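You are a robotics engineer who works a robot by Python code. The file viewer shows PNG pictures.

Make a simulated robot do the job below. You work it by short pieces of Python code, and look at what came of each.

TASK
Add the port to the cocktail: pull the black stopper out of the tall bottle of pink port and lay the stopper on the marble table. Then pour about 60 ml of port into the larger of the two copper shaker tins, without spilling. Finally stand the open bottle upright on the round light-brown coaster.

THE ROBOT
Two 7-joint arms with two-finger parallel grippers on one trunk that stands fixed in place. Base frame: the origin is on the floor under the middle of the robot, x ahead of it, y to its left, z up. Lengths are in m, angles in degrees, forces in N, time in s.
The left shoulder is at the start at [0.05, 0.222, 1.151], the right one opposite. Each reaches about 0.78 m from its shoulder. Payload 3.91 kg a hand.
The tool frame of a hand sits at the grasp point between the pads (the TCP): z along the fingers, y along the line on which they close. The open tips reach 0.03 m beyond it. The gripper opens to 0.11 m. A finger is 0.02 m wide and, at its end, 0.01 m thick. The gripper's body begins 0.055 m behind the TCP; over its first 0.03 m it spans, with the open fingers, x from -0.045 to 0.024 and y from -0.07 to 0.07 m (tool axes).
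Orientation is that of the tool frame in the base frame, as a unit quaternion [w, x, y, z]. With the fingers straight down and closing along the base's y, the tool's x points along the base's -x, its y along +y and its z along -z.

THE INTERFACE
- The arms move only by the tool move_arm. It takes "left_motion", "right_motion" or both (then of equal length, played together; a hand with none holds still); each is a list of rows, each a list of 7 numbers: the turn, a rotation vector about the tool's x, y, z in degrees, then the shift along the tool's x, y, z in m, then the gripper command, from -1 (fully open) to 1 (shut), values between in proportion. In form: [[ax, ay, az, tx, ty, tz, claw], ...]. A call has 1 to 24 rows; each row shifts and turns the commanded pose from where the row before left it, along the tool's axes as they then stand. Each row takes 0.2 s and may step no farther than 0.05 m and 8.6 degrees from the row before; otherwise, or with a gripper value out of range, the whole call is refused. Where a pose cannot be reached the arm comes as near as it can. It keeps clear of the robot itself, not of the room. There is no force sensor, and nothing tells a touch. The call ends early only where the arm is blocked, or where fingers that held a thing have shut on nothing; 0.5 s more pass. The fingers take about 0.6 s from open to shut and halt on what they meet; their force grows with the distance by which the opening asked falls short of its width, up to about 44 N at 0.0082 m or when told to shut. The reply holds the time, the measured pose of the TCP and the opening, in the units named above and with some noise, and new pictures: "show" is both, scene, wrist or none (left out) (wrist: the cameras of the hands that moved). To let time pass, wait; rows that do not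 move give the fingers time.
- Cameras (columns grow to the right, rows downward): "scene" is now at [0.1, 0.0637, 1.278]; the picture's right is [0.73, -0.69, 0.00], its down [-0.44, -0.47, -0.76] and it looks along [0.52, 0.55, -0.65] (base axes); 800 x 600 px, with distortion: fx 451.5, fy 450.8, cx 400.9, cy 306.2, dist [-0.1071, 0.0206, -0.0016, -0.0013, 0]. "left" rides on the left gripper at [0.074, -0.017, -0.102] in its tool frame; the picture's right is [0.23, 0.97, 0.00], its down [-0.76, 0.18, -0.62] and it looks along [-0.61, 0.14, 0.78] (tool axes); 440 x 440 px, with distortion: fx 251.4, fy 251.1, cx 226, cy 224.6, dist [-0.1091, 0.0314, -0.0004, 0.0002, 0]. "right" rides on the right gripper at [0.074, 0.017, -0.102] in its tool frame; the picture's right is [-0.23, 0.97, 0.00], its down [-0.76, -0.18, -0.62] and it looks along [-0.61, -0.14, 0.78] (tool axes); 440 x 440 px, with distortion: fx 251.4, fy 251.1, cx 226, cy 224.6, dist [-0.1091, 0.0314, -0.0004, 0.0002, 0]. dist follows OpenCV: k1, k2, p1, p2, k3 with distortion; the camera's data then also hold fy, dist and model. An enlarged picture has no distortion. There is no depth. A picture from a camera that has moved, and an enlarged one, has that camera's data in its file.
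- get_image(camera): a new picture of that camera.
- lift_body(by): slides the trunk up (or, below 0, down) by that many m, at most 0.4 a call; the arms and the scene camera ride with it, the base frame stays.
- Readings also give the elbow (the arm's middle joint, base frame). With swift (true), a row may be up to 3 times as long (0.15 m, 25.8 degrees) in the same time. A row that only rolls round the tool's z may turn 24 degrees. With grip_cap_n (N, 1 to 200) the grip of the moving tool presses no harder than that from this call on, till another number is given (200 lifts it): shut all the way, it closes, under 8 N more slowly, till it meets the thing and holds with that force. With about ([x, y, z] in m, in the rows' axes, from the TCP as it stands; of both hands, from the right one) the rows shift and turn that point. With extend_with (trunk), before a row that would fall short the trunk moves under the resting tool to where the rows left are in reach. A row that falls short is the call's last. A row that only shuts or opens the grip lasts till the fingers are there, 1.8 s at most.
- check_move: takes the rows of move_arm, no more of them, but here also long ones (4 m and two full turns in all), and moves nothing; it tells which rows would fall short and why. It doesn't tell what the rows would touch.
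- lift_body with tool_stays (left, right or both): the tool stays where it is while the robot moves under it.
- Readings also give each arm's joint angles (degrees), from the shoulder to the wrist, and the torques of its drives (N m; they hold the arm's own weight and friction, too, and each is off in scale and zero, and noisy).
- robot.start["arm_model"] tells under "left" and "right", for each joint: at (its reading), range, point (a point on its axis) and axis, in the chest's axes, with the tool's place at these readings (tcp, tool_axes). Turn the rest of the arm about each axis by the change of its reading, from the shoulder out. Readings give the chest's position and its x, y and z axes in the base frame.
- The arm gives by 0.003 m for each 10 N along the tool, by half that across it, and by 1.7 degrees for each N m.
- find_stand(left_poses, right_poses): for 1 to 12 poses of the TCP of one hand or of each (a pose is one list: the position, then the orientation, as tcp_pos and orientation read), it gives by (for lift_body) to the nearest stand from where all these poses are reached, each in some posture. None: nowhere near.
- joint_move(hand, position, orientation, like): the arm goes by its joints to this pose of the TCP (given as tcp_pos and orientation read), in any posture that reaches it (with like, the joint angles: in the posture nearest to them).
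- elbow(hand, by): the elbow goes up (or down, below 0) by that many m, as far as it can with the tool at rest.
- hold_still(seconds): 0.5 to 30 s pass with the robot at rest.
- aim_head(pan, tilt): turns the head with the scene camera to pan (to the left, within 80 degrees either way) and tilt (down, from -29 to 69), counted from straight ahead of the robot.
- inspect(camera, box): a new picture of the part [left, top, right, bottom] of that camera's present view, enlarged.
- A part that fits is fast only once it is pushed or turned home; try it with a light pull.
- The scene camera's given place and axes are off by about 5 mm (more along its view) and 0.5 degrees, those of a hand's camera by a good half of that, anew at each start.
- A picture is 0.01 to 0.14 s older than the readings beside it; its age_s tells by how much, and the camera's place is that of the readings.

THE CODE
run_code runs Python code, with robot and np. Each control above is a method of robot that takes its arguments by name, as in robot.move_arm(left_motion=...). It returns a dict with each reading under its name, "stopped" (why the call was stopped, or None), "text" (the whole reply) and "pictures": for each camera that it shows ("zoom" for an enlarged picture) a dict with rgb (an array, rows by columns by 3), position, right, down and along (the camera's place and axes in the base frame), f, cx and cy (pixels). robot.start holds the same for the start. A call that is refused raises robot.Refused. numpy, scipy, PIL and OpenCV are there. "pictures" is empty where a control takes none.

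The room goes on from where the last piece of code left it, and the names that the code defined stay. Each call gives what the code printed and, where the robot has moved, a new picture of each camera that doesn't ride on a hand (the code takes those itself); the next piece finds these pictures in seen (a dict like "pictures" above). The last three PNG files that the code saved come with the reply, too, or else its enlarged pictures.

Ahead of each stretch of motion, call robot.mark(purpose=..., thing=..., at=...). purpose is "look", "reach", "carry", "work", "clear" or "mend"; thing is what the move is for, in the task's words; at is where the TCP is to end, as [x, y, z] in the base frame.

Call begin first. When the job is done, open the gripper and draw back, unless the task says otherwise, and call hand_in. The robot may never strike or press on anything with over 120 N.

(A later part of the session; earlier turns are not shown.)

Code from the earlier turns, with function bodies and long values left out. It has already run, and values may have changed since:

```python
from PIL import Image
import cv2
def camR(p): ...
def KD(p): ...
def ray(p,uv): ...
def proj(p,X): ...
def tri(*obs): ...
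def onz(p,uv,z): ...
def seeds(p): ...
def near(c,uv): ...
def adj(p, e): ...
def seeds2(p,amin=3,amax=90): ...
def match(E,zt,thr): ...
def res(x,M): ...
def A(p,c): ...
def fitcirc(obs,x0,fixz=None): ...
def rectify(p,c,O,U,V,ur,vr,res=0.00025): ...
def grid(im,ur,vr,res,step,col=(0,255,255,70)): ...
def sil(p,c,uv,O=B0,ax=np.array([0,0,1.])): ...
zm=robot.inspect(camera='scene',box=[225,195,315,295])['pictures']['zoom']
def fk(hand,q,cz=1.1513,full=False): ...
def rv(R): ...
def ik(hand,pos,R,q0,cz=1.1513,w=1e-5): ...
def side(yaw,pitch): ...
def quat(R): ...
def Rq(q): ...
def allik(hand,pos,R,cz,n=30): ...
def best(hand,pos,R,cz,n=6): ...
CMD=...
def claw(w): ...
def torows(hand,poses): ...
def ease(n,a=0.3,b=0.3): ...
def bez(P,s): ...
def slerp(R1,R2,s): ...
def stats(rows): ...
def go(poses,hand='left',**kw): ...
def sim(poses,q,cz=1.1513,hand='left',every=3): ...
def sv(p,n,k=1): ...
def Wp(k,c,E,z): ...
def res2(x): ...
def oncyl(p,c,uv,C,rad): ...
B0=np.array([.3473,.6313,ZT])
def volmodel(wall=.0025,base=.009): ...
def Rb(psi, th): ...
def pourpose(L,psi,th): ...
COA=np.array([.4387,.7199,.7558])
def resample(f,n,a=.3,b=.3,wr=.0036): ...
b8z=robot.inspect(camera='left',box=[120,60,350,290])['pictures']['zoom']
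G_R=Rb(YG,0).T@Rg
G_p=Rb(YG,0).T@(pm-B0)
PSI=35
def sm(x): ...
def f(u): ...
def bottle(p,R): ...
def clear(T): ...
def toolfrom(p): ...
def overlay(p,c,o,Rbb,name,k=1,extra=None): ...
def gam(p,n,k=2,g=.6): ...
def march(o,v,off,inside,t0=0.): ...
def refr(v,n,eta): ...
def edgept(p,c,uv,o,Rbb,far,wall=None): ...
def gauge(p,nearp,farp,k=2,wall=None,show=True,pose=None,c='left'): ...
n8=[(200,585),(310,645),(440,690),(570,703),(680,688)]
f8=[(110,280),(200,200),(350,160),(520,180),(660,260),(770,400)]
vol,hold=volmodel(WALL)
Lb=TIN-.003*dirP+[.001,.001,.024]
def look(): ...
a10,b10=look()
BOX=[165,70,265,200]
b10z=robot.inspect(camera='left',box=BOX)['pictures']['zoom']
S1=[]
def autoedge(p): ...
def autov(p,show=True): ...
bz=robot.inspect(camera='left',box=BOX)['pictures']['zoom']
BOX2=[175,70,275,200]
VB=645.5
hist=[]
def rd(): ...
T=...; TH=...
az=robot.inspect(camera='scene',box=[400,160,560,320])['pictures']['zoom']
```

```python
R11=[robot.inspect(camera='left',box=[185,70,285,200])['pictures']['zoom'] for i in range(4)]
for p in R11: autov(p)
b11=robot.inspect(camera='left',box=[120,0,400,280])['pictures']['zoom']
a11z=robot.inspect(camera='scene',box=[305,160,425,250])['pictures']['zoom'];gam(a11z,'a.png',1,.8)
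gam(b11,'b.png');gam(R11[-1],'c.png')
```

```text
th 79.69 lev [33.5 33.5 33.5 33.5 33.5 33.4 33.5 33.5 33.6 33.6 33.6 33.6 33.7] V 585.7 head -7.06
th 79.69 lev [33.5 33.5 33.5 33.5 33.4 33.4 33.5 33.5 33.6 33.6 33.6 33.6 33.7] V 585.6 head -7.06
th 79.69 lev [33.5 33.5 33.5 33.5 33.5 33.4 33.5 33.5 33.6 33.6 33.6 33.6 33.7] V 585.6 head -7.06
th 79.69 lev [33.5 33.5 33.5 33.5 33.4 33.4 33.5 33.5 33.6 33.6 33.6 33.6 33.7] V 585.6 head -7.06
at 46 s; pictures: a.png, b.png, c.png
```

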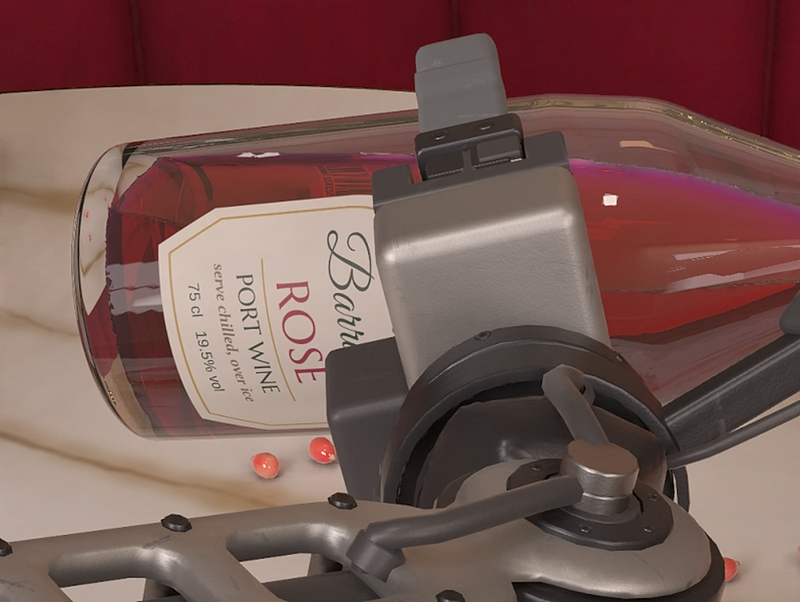

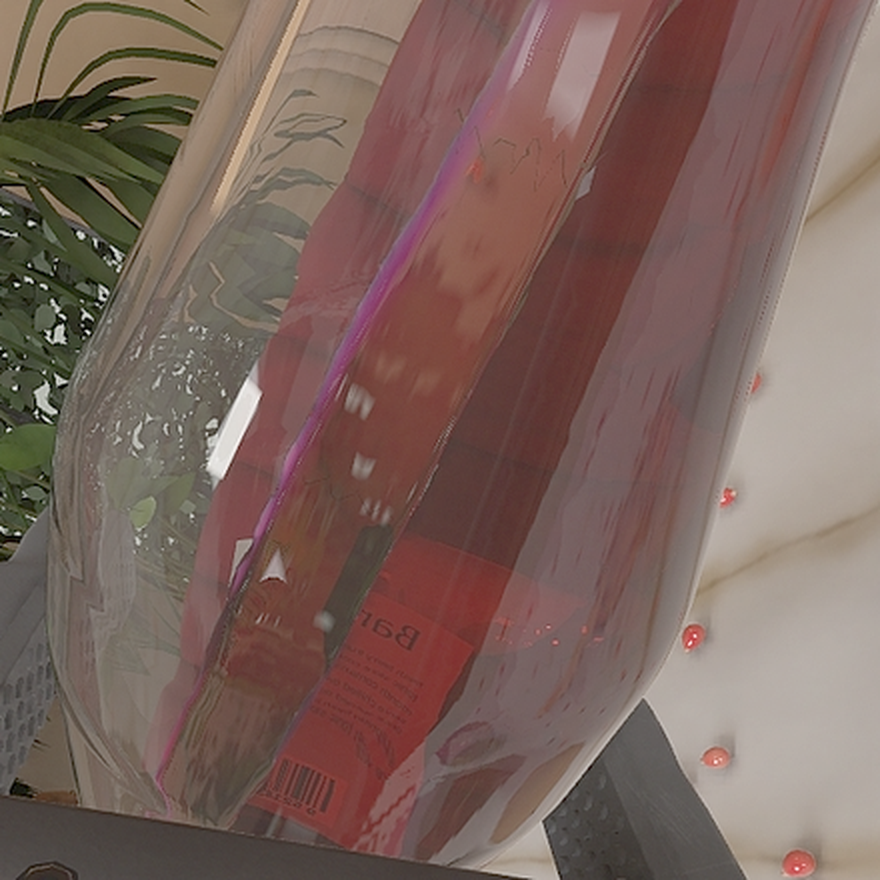

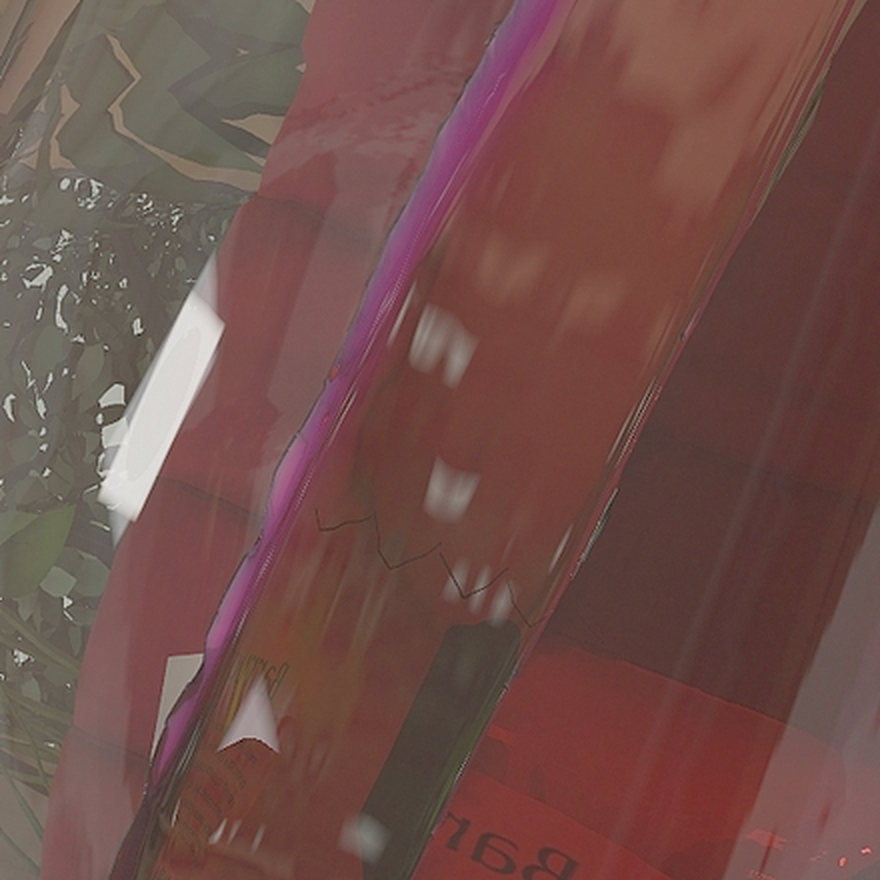

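```python
gauge(R11[-1],[],[(515,5),(440,135),(372,275),(308,420),(255,545),(205,650),(145,800)])
o,Rbb=bottle(*toolfrom(b11))
gauge(a11z,[(610,293),(690,289),(770,282)],[(600,162),(680,174),(760,197)],k=1,pose=(o,Rbb),c='scene')
print(toolfrom(b10)[0],toolfrom(b11)[0])
p0,R0=CMD['left'];p0=(p0+2*toolfrom(b11)[0])/3;CMD['left']=(p0,R0)
YC=48;pc=COA+Rb(YC,0)@G_p;Rc=Rb(YC,0)@G_R;print(pc)
pca=pc+[0,0,.009]
def f(u):
    k=np.clip(u/.85,0,1);k=1-(1-k)**1.5
    return bez([p0,p0+[-.02,.025,.005],pca+[0,0,.065],pca],u),Rb(PSI+(YC-PSI)*k,TH*(1-k))@G_R,1
T=resample(f,20,.3,.4);clear(T);stats(torows('left',T))
print(robot.check_move(left_motion=torows('left',T))['text'])
```

```text
far  th 79.69 h [161. 151. 140. 127. 112. 101.  81.] lev [33.39 33.85 33.89 33.67 33.6  34.04 34.08] V 589.1 lip level 40.57
near th 79.69 h [146. 165. 183.] lev [33.18 33.46 32.96] V 581.7 lip level 40.57
far  th 79.69 h [128. 149. 172.] lev [33.09 32.28 31.52] V 570.2 lip level 40.57
[0.5539 0.6123 0.9237] [0.5545 0.6098 0.9262]
[0.4374 0.7185 0.8631]
[0.554 0.611 0.927] tilt 78.6 low 0.117 rim 0.019 lip [-0.001  0.003  0.029]
[0.553 0.612 0.927] tilt 76.1 low 0.113 rim 0.025 lip [-0.002  0.006  0.037]
[0.551 0.615 0.927] tilt 72.2 low 0.107 rim 0.036 lip [-0.004  0.012  0.05 ]
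[0.547 0.619 0.928] tilt 67.1 low 0.1 rim 0.05 lip [-0.008  0.021  0.067]
[0.543 0.623 0.928] tilt 61.2 low 0.093 rim 0.068 lip [-0.015  0.034  0.085]
[0.537 0.629 0.929] tilt 55.0 low 0.085 rim 0.087 lip [-0.025  0.049  0.103]
[0.53  0.636 0.929] tilt 48.8 low 0.079 rim 0.107 lip [-0.036  0.065  0.119]
[0.522 0.643 0.929] tilt 42.8 low 0.074 rim 0.124 lip [-0.05   0.084  0.134]
[0.514 0.651 0.929] tilt 36.8 low 0.07 rim 0.139 lip [-0.066  0.103  0.147]
[0.505 0.659 0.928] tilt 31.0 low 0.066 rim 0.154 lip [-0.083  0.123  0.158]
[0.496 0.667 0.927] tilt 25.3 low 0.063 rim 0.17 lip [-0.102  0.144  0.166]
[0.486 0.676 0.925] tilt 19.7 low 0.061 rim 0.185 lip [-0.122  0.165  0.172]
[0.476 0.685 0.922] tilt 14.2 low 0.058 rim 0.201 lip [-0.143  0.186  0.176]
[0.466 0.694 0.918] tilt 9.2 low 0.055 rim 0.216 lip [-0.164  0.207  0.176]
[0.456 0.702 0.912] tilt 4.7 low 0.051 rim 0.23 lip [-0.184  0.225  0.172]
[0.448 0.709 0.903] tilt 1.2 low 0.045 rim 0.241 lip [-0.2    0.24   0.166]
[0.441 0.715 0.892] tilt 0.0 low 0.035 rim 0.251 lip [-0.21   0.248  0.155]
[0.438 0.718 0.882] tilt 0.0 low 0.024 rim 0.255 lip [-0.213  0.251  0.144]
[0.437 0.718 0.874] tilt 0.0 low 0.017 rim 0.257 lip [-0.214  0.251  0.137]
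[0.437 0.718 0.872] tilt 0.0 low 0.015 rim 0.257 lip [-0.214  0.252  0.135]
20 rows; max deg 6.3 max step 0.0143
every row is in reach
at 46 s; pictures: scene
```

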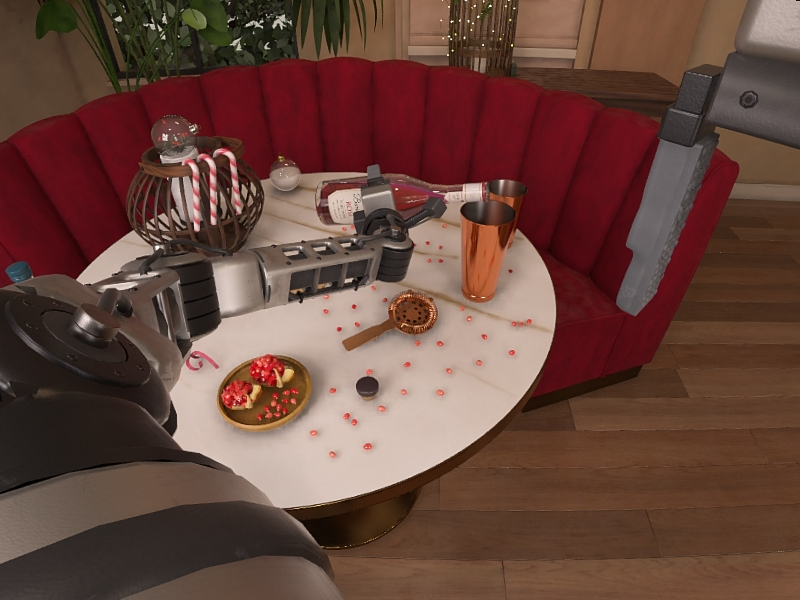

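```python
robot.mark(purpose='carry',thing='open bottle to the round light-brown coaster',at=list(map(float,pc)))
r=go(T)
a12=robot.inspect(camera='scene',box=[220,130,370,310])['pictures']['zoom']
b12=robot.get_image(camera='left')['pictures']['left']
b12z=robot.inspect(camera='left',box=[120,60,350,290])['pictures']['zoom']
o,Rbb=bottle(*toolfrom(b12));print(o,o-COA,Rbb[:,2])
aa=np.linspace(0,2*np.pi,200);CC=COA+np.c_[.0495*np.cos(aa),.0495*np.sin(aa),0*aa]
overlay(a12,'scene',o,Rbb,'a.png',extra=[CC]);sv(b12,'b.png',2);gam(b12z,'c.png',2,.75)
```

```text
20 rows; max deg 6.3 max step 0.0143
stopped None t 50.5 pos [0.4377, 0.7195, 0.8737] err mm [0.3 1.  1.6] rot err [ 0.3  -0.12  0.09] open 0.0828
q [-4.4, 68.1, -9.9, 71.3, -14.6, -31.9, -81.5] tau [11.12, 18.36, 8.75, 2.71, -1.48, -0.42, 0.14] elbow [0.061, 0.4969, 1.0368] chest [0.0017, 0.0019, 1.1517]
[0.4373 0.7181 0.7652] [-0.0014 -0.0018  0.0094] [ 0.0074 -0.0001  1.    ]
at 50 s; pictures: scene, a.png, b.png, c.png
```

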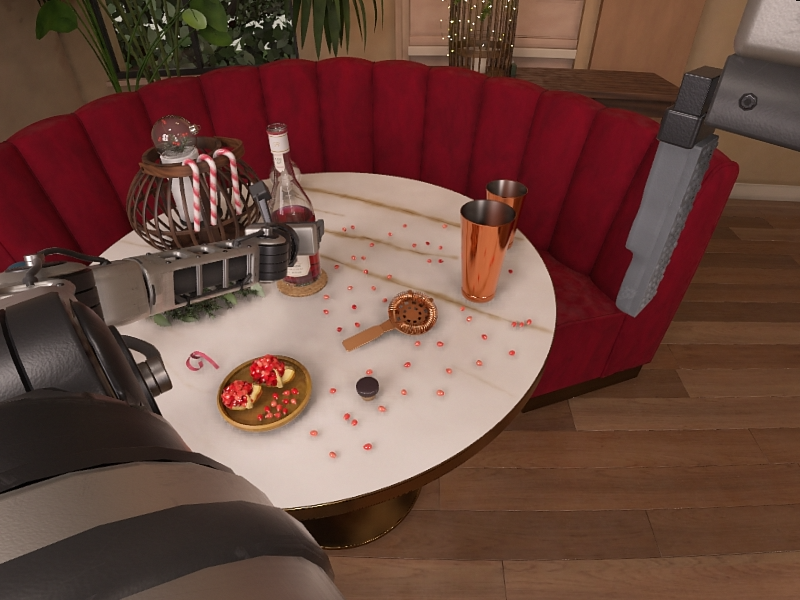

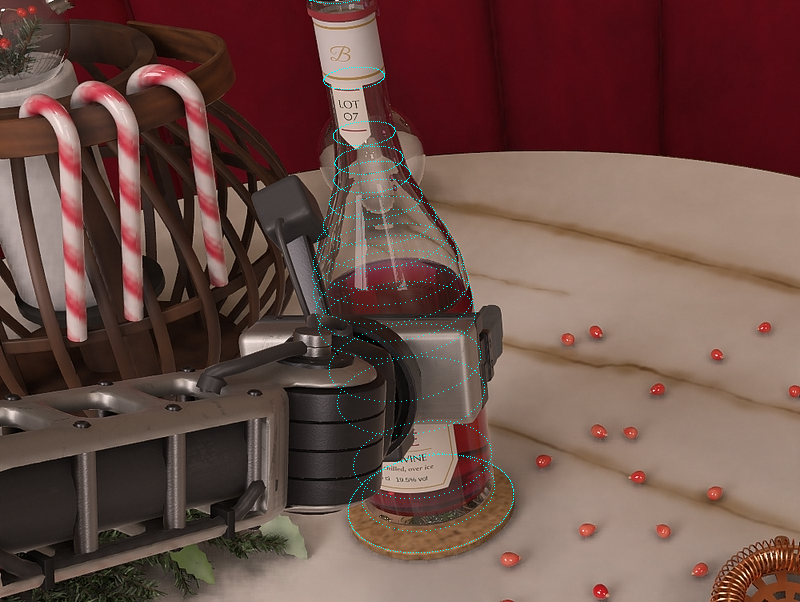

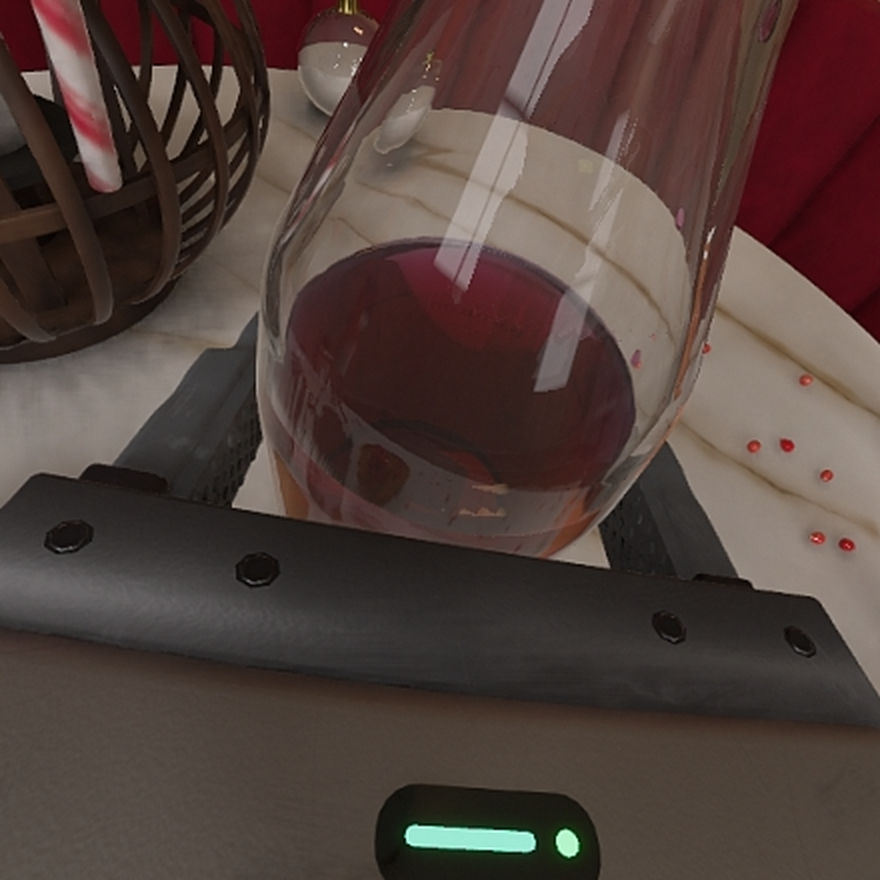

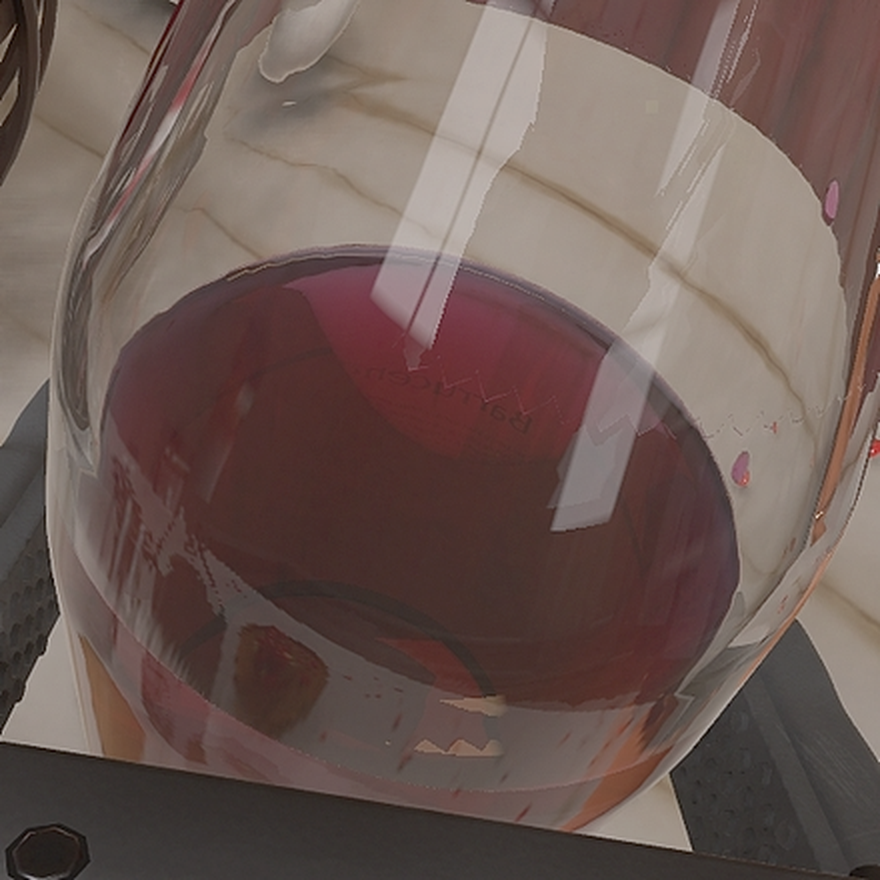

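```python
v0=gauge(b8z,n8,f8[1:]);v1=gauge(b12z,[(190,680),(290,745),(400,783),(510,791),(620,765)],[(210,283),(350,244),(500,268),(630,345),(725,490)])
out=np.mean(v0)-np.mean(v1);print('poured',out)
if 54<out<70:
    p0=(np.array(r['left_tcp_pos'])+toolfrom(b12)[0])/2;R0=toolfrom(b12)[1];CMD['left']=(p0,R0)
    pd=pc+[0,0,-.002]
    T=[(p0+(pd-p0)*s,slerp(R0,Rc,s),1) for s in ease(5,.25,.6)]
    robot.mark(purpose='carry',thing='open bottle to the round light-brown coaster',at=list(map(float,pc)))
    r=go(T)
    a13=robot.inspect(camera='scene',box=[260,240,350,310])['pictures']['zoom']
    b13=robot.get_image(camera='left')['pictures']['left'];print(toolfrom(b13)[0])
    sv(a13,'a.png');sv(b13,'b.png',2)
```

```text
near th 0.07 h [146. 147. 147. 147. 147.] lev [146.33 146.99 146.95 147.02 146.87] V 630.2 lip level 290.48
far  th 0.07 h [146. 146. 147. 147. 146.] lev [146.02 146.35 147.32 146.6  145.99] V 628.5 lip level 290.48
near th 0.42 h [135. 134. 134. 135. 137.] lev [135.51 134.68 134.3  134.69 136.64] V 578.2 lip level 290.41
far  th 0.42 h [132. 134. 134. 134. 132.] lev [131.88 134.36 134.   134.16 131.4 ] V 568.9 lip level 290.41
poured 55.776734006395145
5 rows; max deg 0.13 max step 0.0034
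stopped None t 51.6 pos [0.4371, 0.7183, 0.8625] err mm [-0.3 -0.2  1.4] rot err [ 0.01 -0.15 -0.38] open 0.0828
q [-2.9, 66.0, -10.1, 69.3, -17.0, -30.6, -80.9] tau [9.29, 16.99, 7.02, 2.33, -1.04, -0.43, 0.13] elbow [0.0631, 0.4901, 1.0259] chest [-0.0002, -0.0006, 1.1514]
[0.4371 0.7176 0.8635]
at 52 s; pictures: scene, a.png, b.png
```

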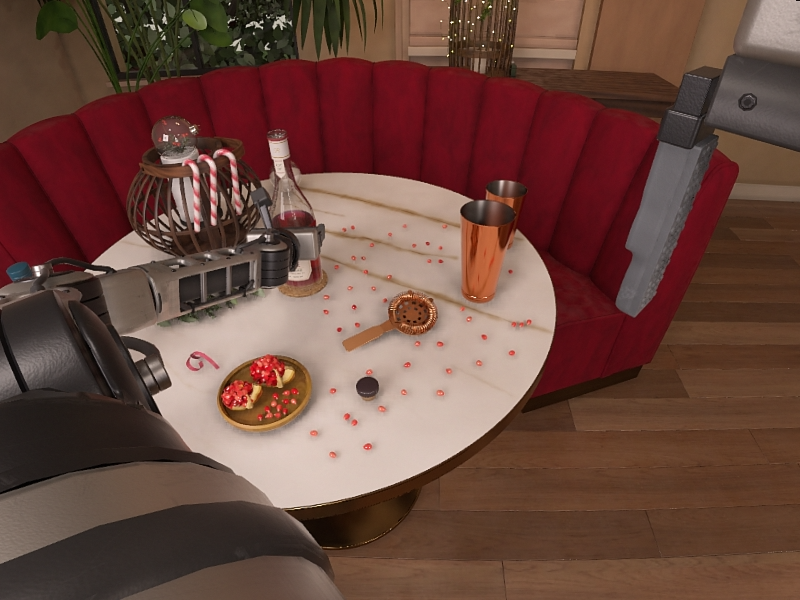

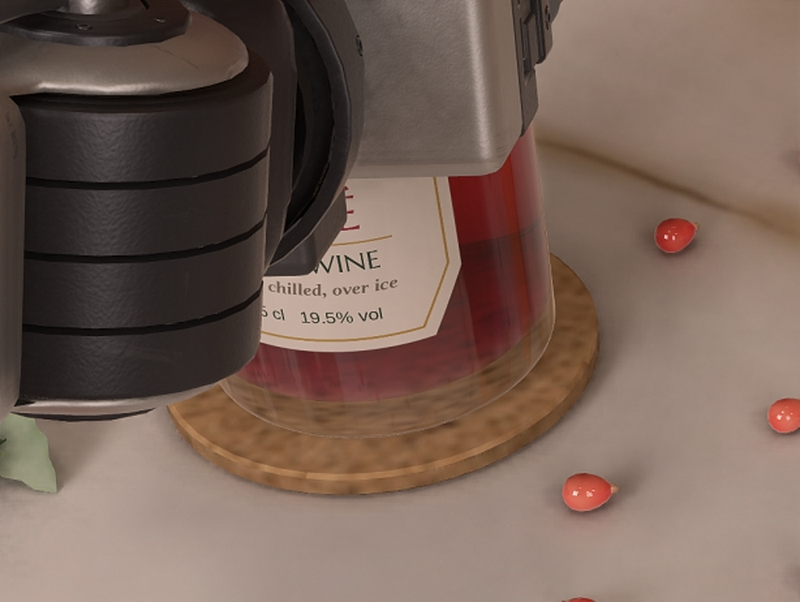

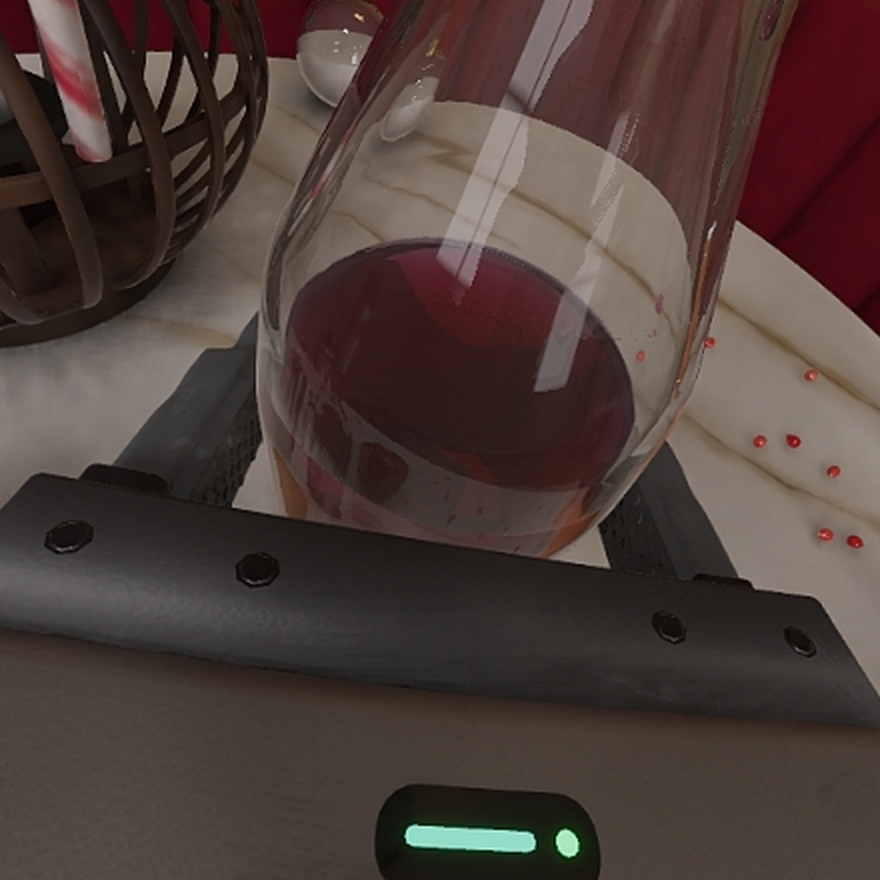

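```python
p0=np.array([.4371,.718,.863]);R0=toolfrom(b13)[1];CMD['left']=(p0,R0)
pend=p0-.13*R0[:,2]+[0,0,.02]
robot.mark(purpose='clear',thing='open bottle on the coaster',at=list(map(float,pend)))
T=[(p0,R0,-1)]+[(bez([p0,p0-.08*R0[:,2],pend],s),R0,-1) for s in ease(8,.4,.4)]
ck=robot.check_move(left_motion=torows('left',T));print(ck['text'])
if 'every row' in ck['text']:
    r=go(T)
    a14=robot.inspect(camera='scene',box=[215,115,375,305])['pictures']['zoom']
    a15=robot.inspect(camera='scene',box=[320,170,570,420])['pictures']['zoom']
    b14=robot.get_image(camera='left')['pictures']['left']
    sv(a14,'a.png');sv(a15,'b.png');sv(b14,'c.png',2)
```

```text
every row is in reach
9 rows; max deg 0.0 max step 0.0247
stopped None t 54.7 pos [0.3558, 0.6272, 0.9209] err mm [ 1.3  1.1 -2.6] rot err [-0.15  0.61 -0.01] open 0.1098
q [-48.9, 59.2, 32.3, 109.6, -12.7, -48.2, -89.6] tau [3.09, 7.09, 5.26, 2.7, -0.73, -0.06, 0.21] elbow [-0.0511, 0.4841, 1.0437] chest [-0.0005, -0.0011, 1.1509]
at 55 s; pictures: scene, a.png, b.png, c.png
```

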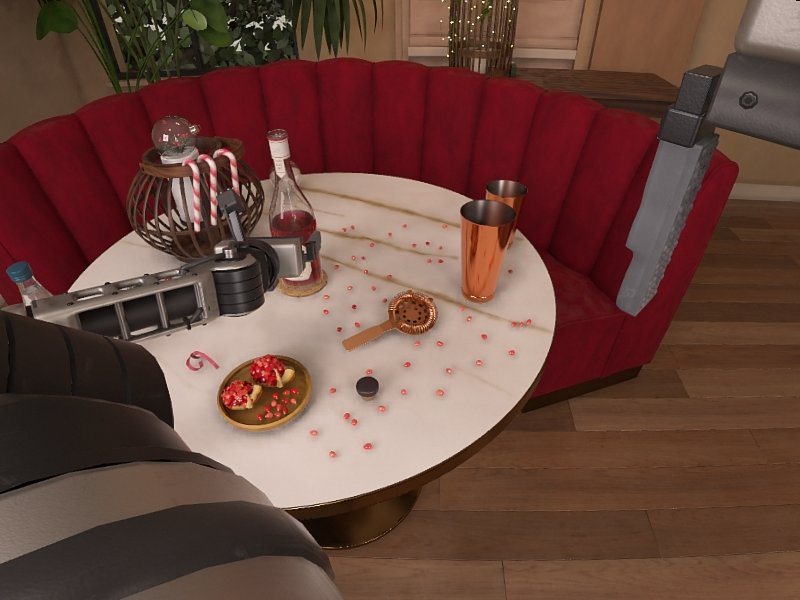

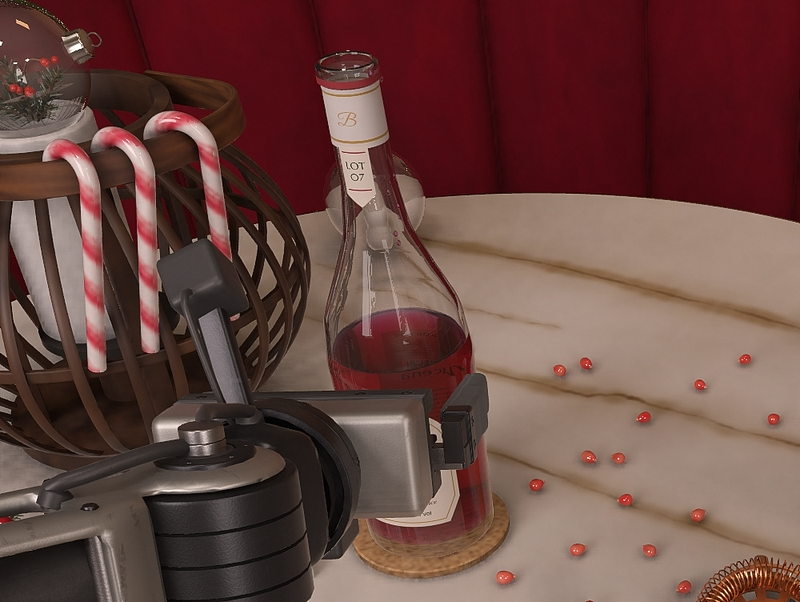

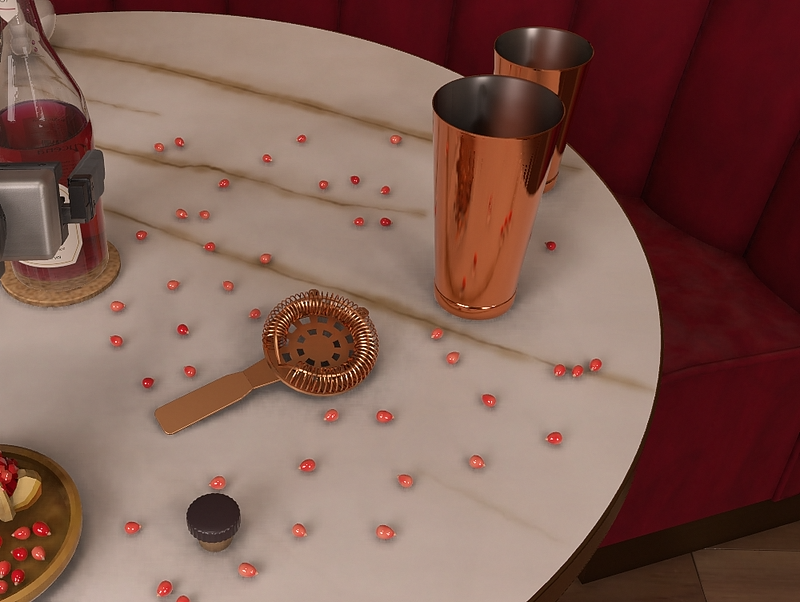

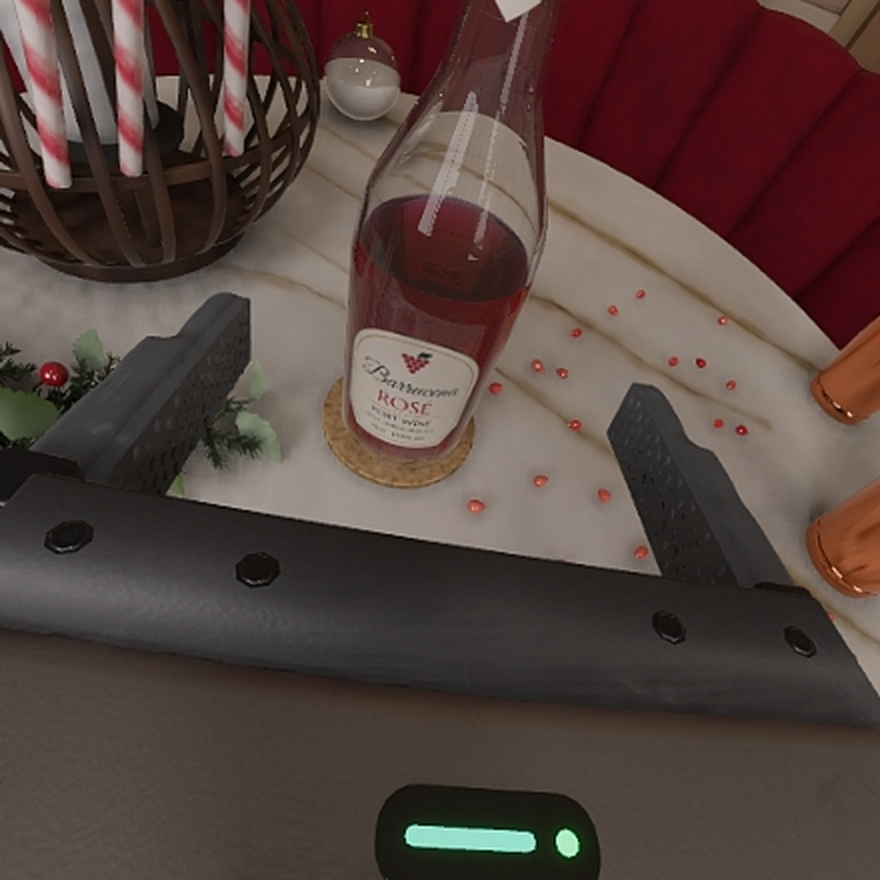

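```python
af=robot.inspect(camera='scene',box=[260,195,330,250])['pictures']['zoom']
bf=robot.inspect(camera='left',box=[165,70,285,190])['pictures']['zoom']
gam(bf,'c.png',2,.8);sv(af,'a.png')
mouth=onz(A(a14,'scene'),(346,63),.7553+.2905);print('mouth',mouth,'off coaster centre',mouth[:2]-COA[:2])
Bf=np.r_[mouth[:2],.7553]
v0=gauge(zm,[(310,447),(400,456),(490,437)],[(350,317),(430,299),(510,310)],k=1,pose=(B0,np.eye(3)),c='scene')
v1=gauge(a14,[(355,369),(400,372),(445,359)],[(360,319),(405,308),(445,315)],k=1,pose=(Bf,np.eye(3)),c='scene')
print('poured',np.mean(v0)-np.mean(v1))
print('blue-capped bottle',[onz(A(seen['scene'],'scene'),(18,268),z).round(2) for z in (.9,.97)])
```

```text
mouth [0.4395 0.7197 1.0458] off coaster centre [ 0.0008 -0.0002]
near th 0.0 h [145. 146. 145.] lev [145.17 145.56 144.84] V 623.4 lip level 290.5
far  th 0.0 h [146. 146. 146.] lev [145.97 145.82 145.78] V 625.1 lip level 290.5
Traceback (most recent call last):
  File "code39", line 8, in <module>
    v1=gauge(a14,[(355,369),(400,372),(445,359)],[(360,319),(405,308),(445,315)],k=1,pose=(Bf,np.eye(3)),c='scene')
  File "code27", line 29, in gauge
    X=np.array([edgept(p,c,(np.array(uv)+.5)/k-.5,o,Rbb,far,wall) for uv in L]);lv=X@Rbb[2]
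                ~~~~~~^^^^^^^^^^^^^^^^^^^^^^^^^^^^^^^^^^^^^^^^^^^
  File "code27", line 20, in edgept
    X,n=march(ro,v,0,False);v=refr(v,n,1/1.5)
                              ~~~~^^^^^^^^^^^
  File "code27", line 15, in refr
    c=-v@n;k=1-eta**2*(1-c*c)
      ~~^~
ValueError: matmul: Input operand 1 does not have enough dimensions (has 0, gufunc core with signature (n?,k),(k,m?)->(n?,m?) requires 1)
at 55 s; pictures: c.png, a.png
```

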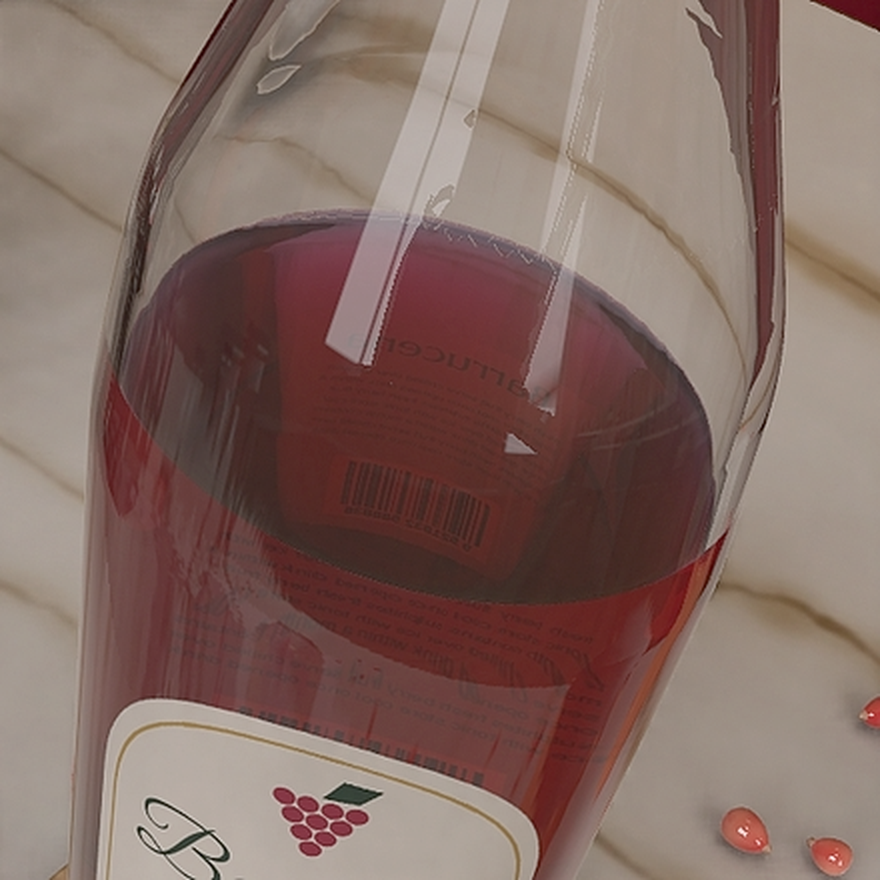

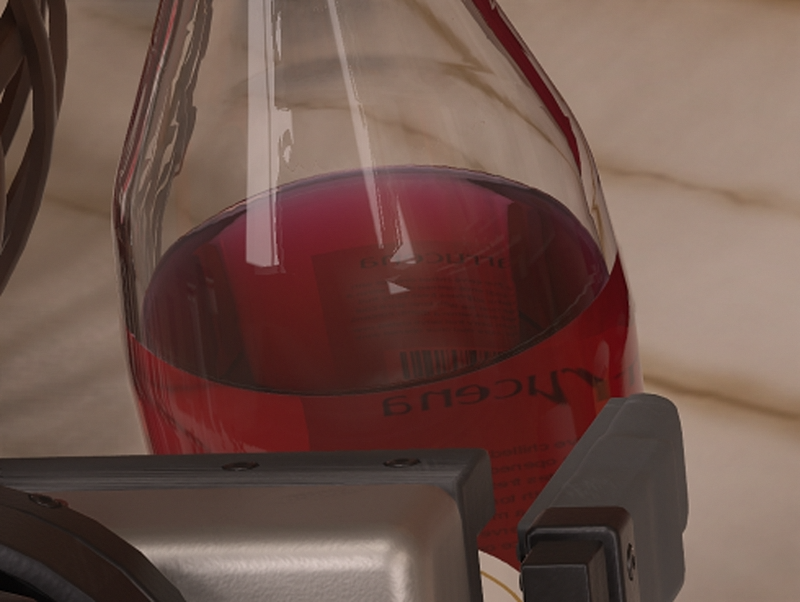

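```python
_m=march
def march(o,v,off,inside,t0=0.):
    if np.linalg.norm(o)>.6: o=o+.4*v
    return _m(o,v,off,inside,t0)
v1=gauge(af,[(200,379),(320,396),(450,377)],[(280,184),(420,165),(520,185)],k=1,pose=(Bf,np.eye(3)),c='scene')
print('poured (scene)',np.mean(v0)-np.mean(v1))
v2=gauge(bf,[(250,522),(380,582),(540,604)],[(230,230),(340,209),(600,290)],pose=(Bf,np.eye(3)))
print('poured (hand)',630-np.mean(v2))
```

```text
near th 0.0 h [134. 134. 134.] lev [133.51 133.55 133.85] V 571.2 lip level 290.5
far  th 0.0 h [132. 132. 132.] lev [132.43 132.33 132.25] V 565.6 lip level 290.5
poured (scene) 55.797414463077075
near th 0.0 h [133. 134. 134.] lev [133.25 133.53 134.23] V 571.2 lip level 290.5
far  th 0.0 h [134. 132. 131.] lev [133.61 132.22 131.1 ] V 565.6 lip level 290.5
poured (hand) 61.56995960529878
at 55 s; pictures: none, as the robot has not moved
```

Request:
hand_in()

```text
Handed in.
```

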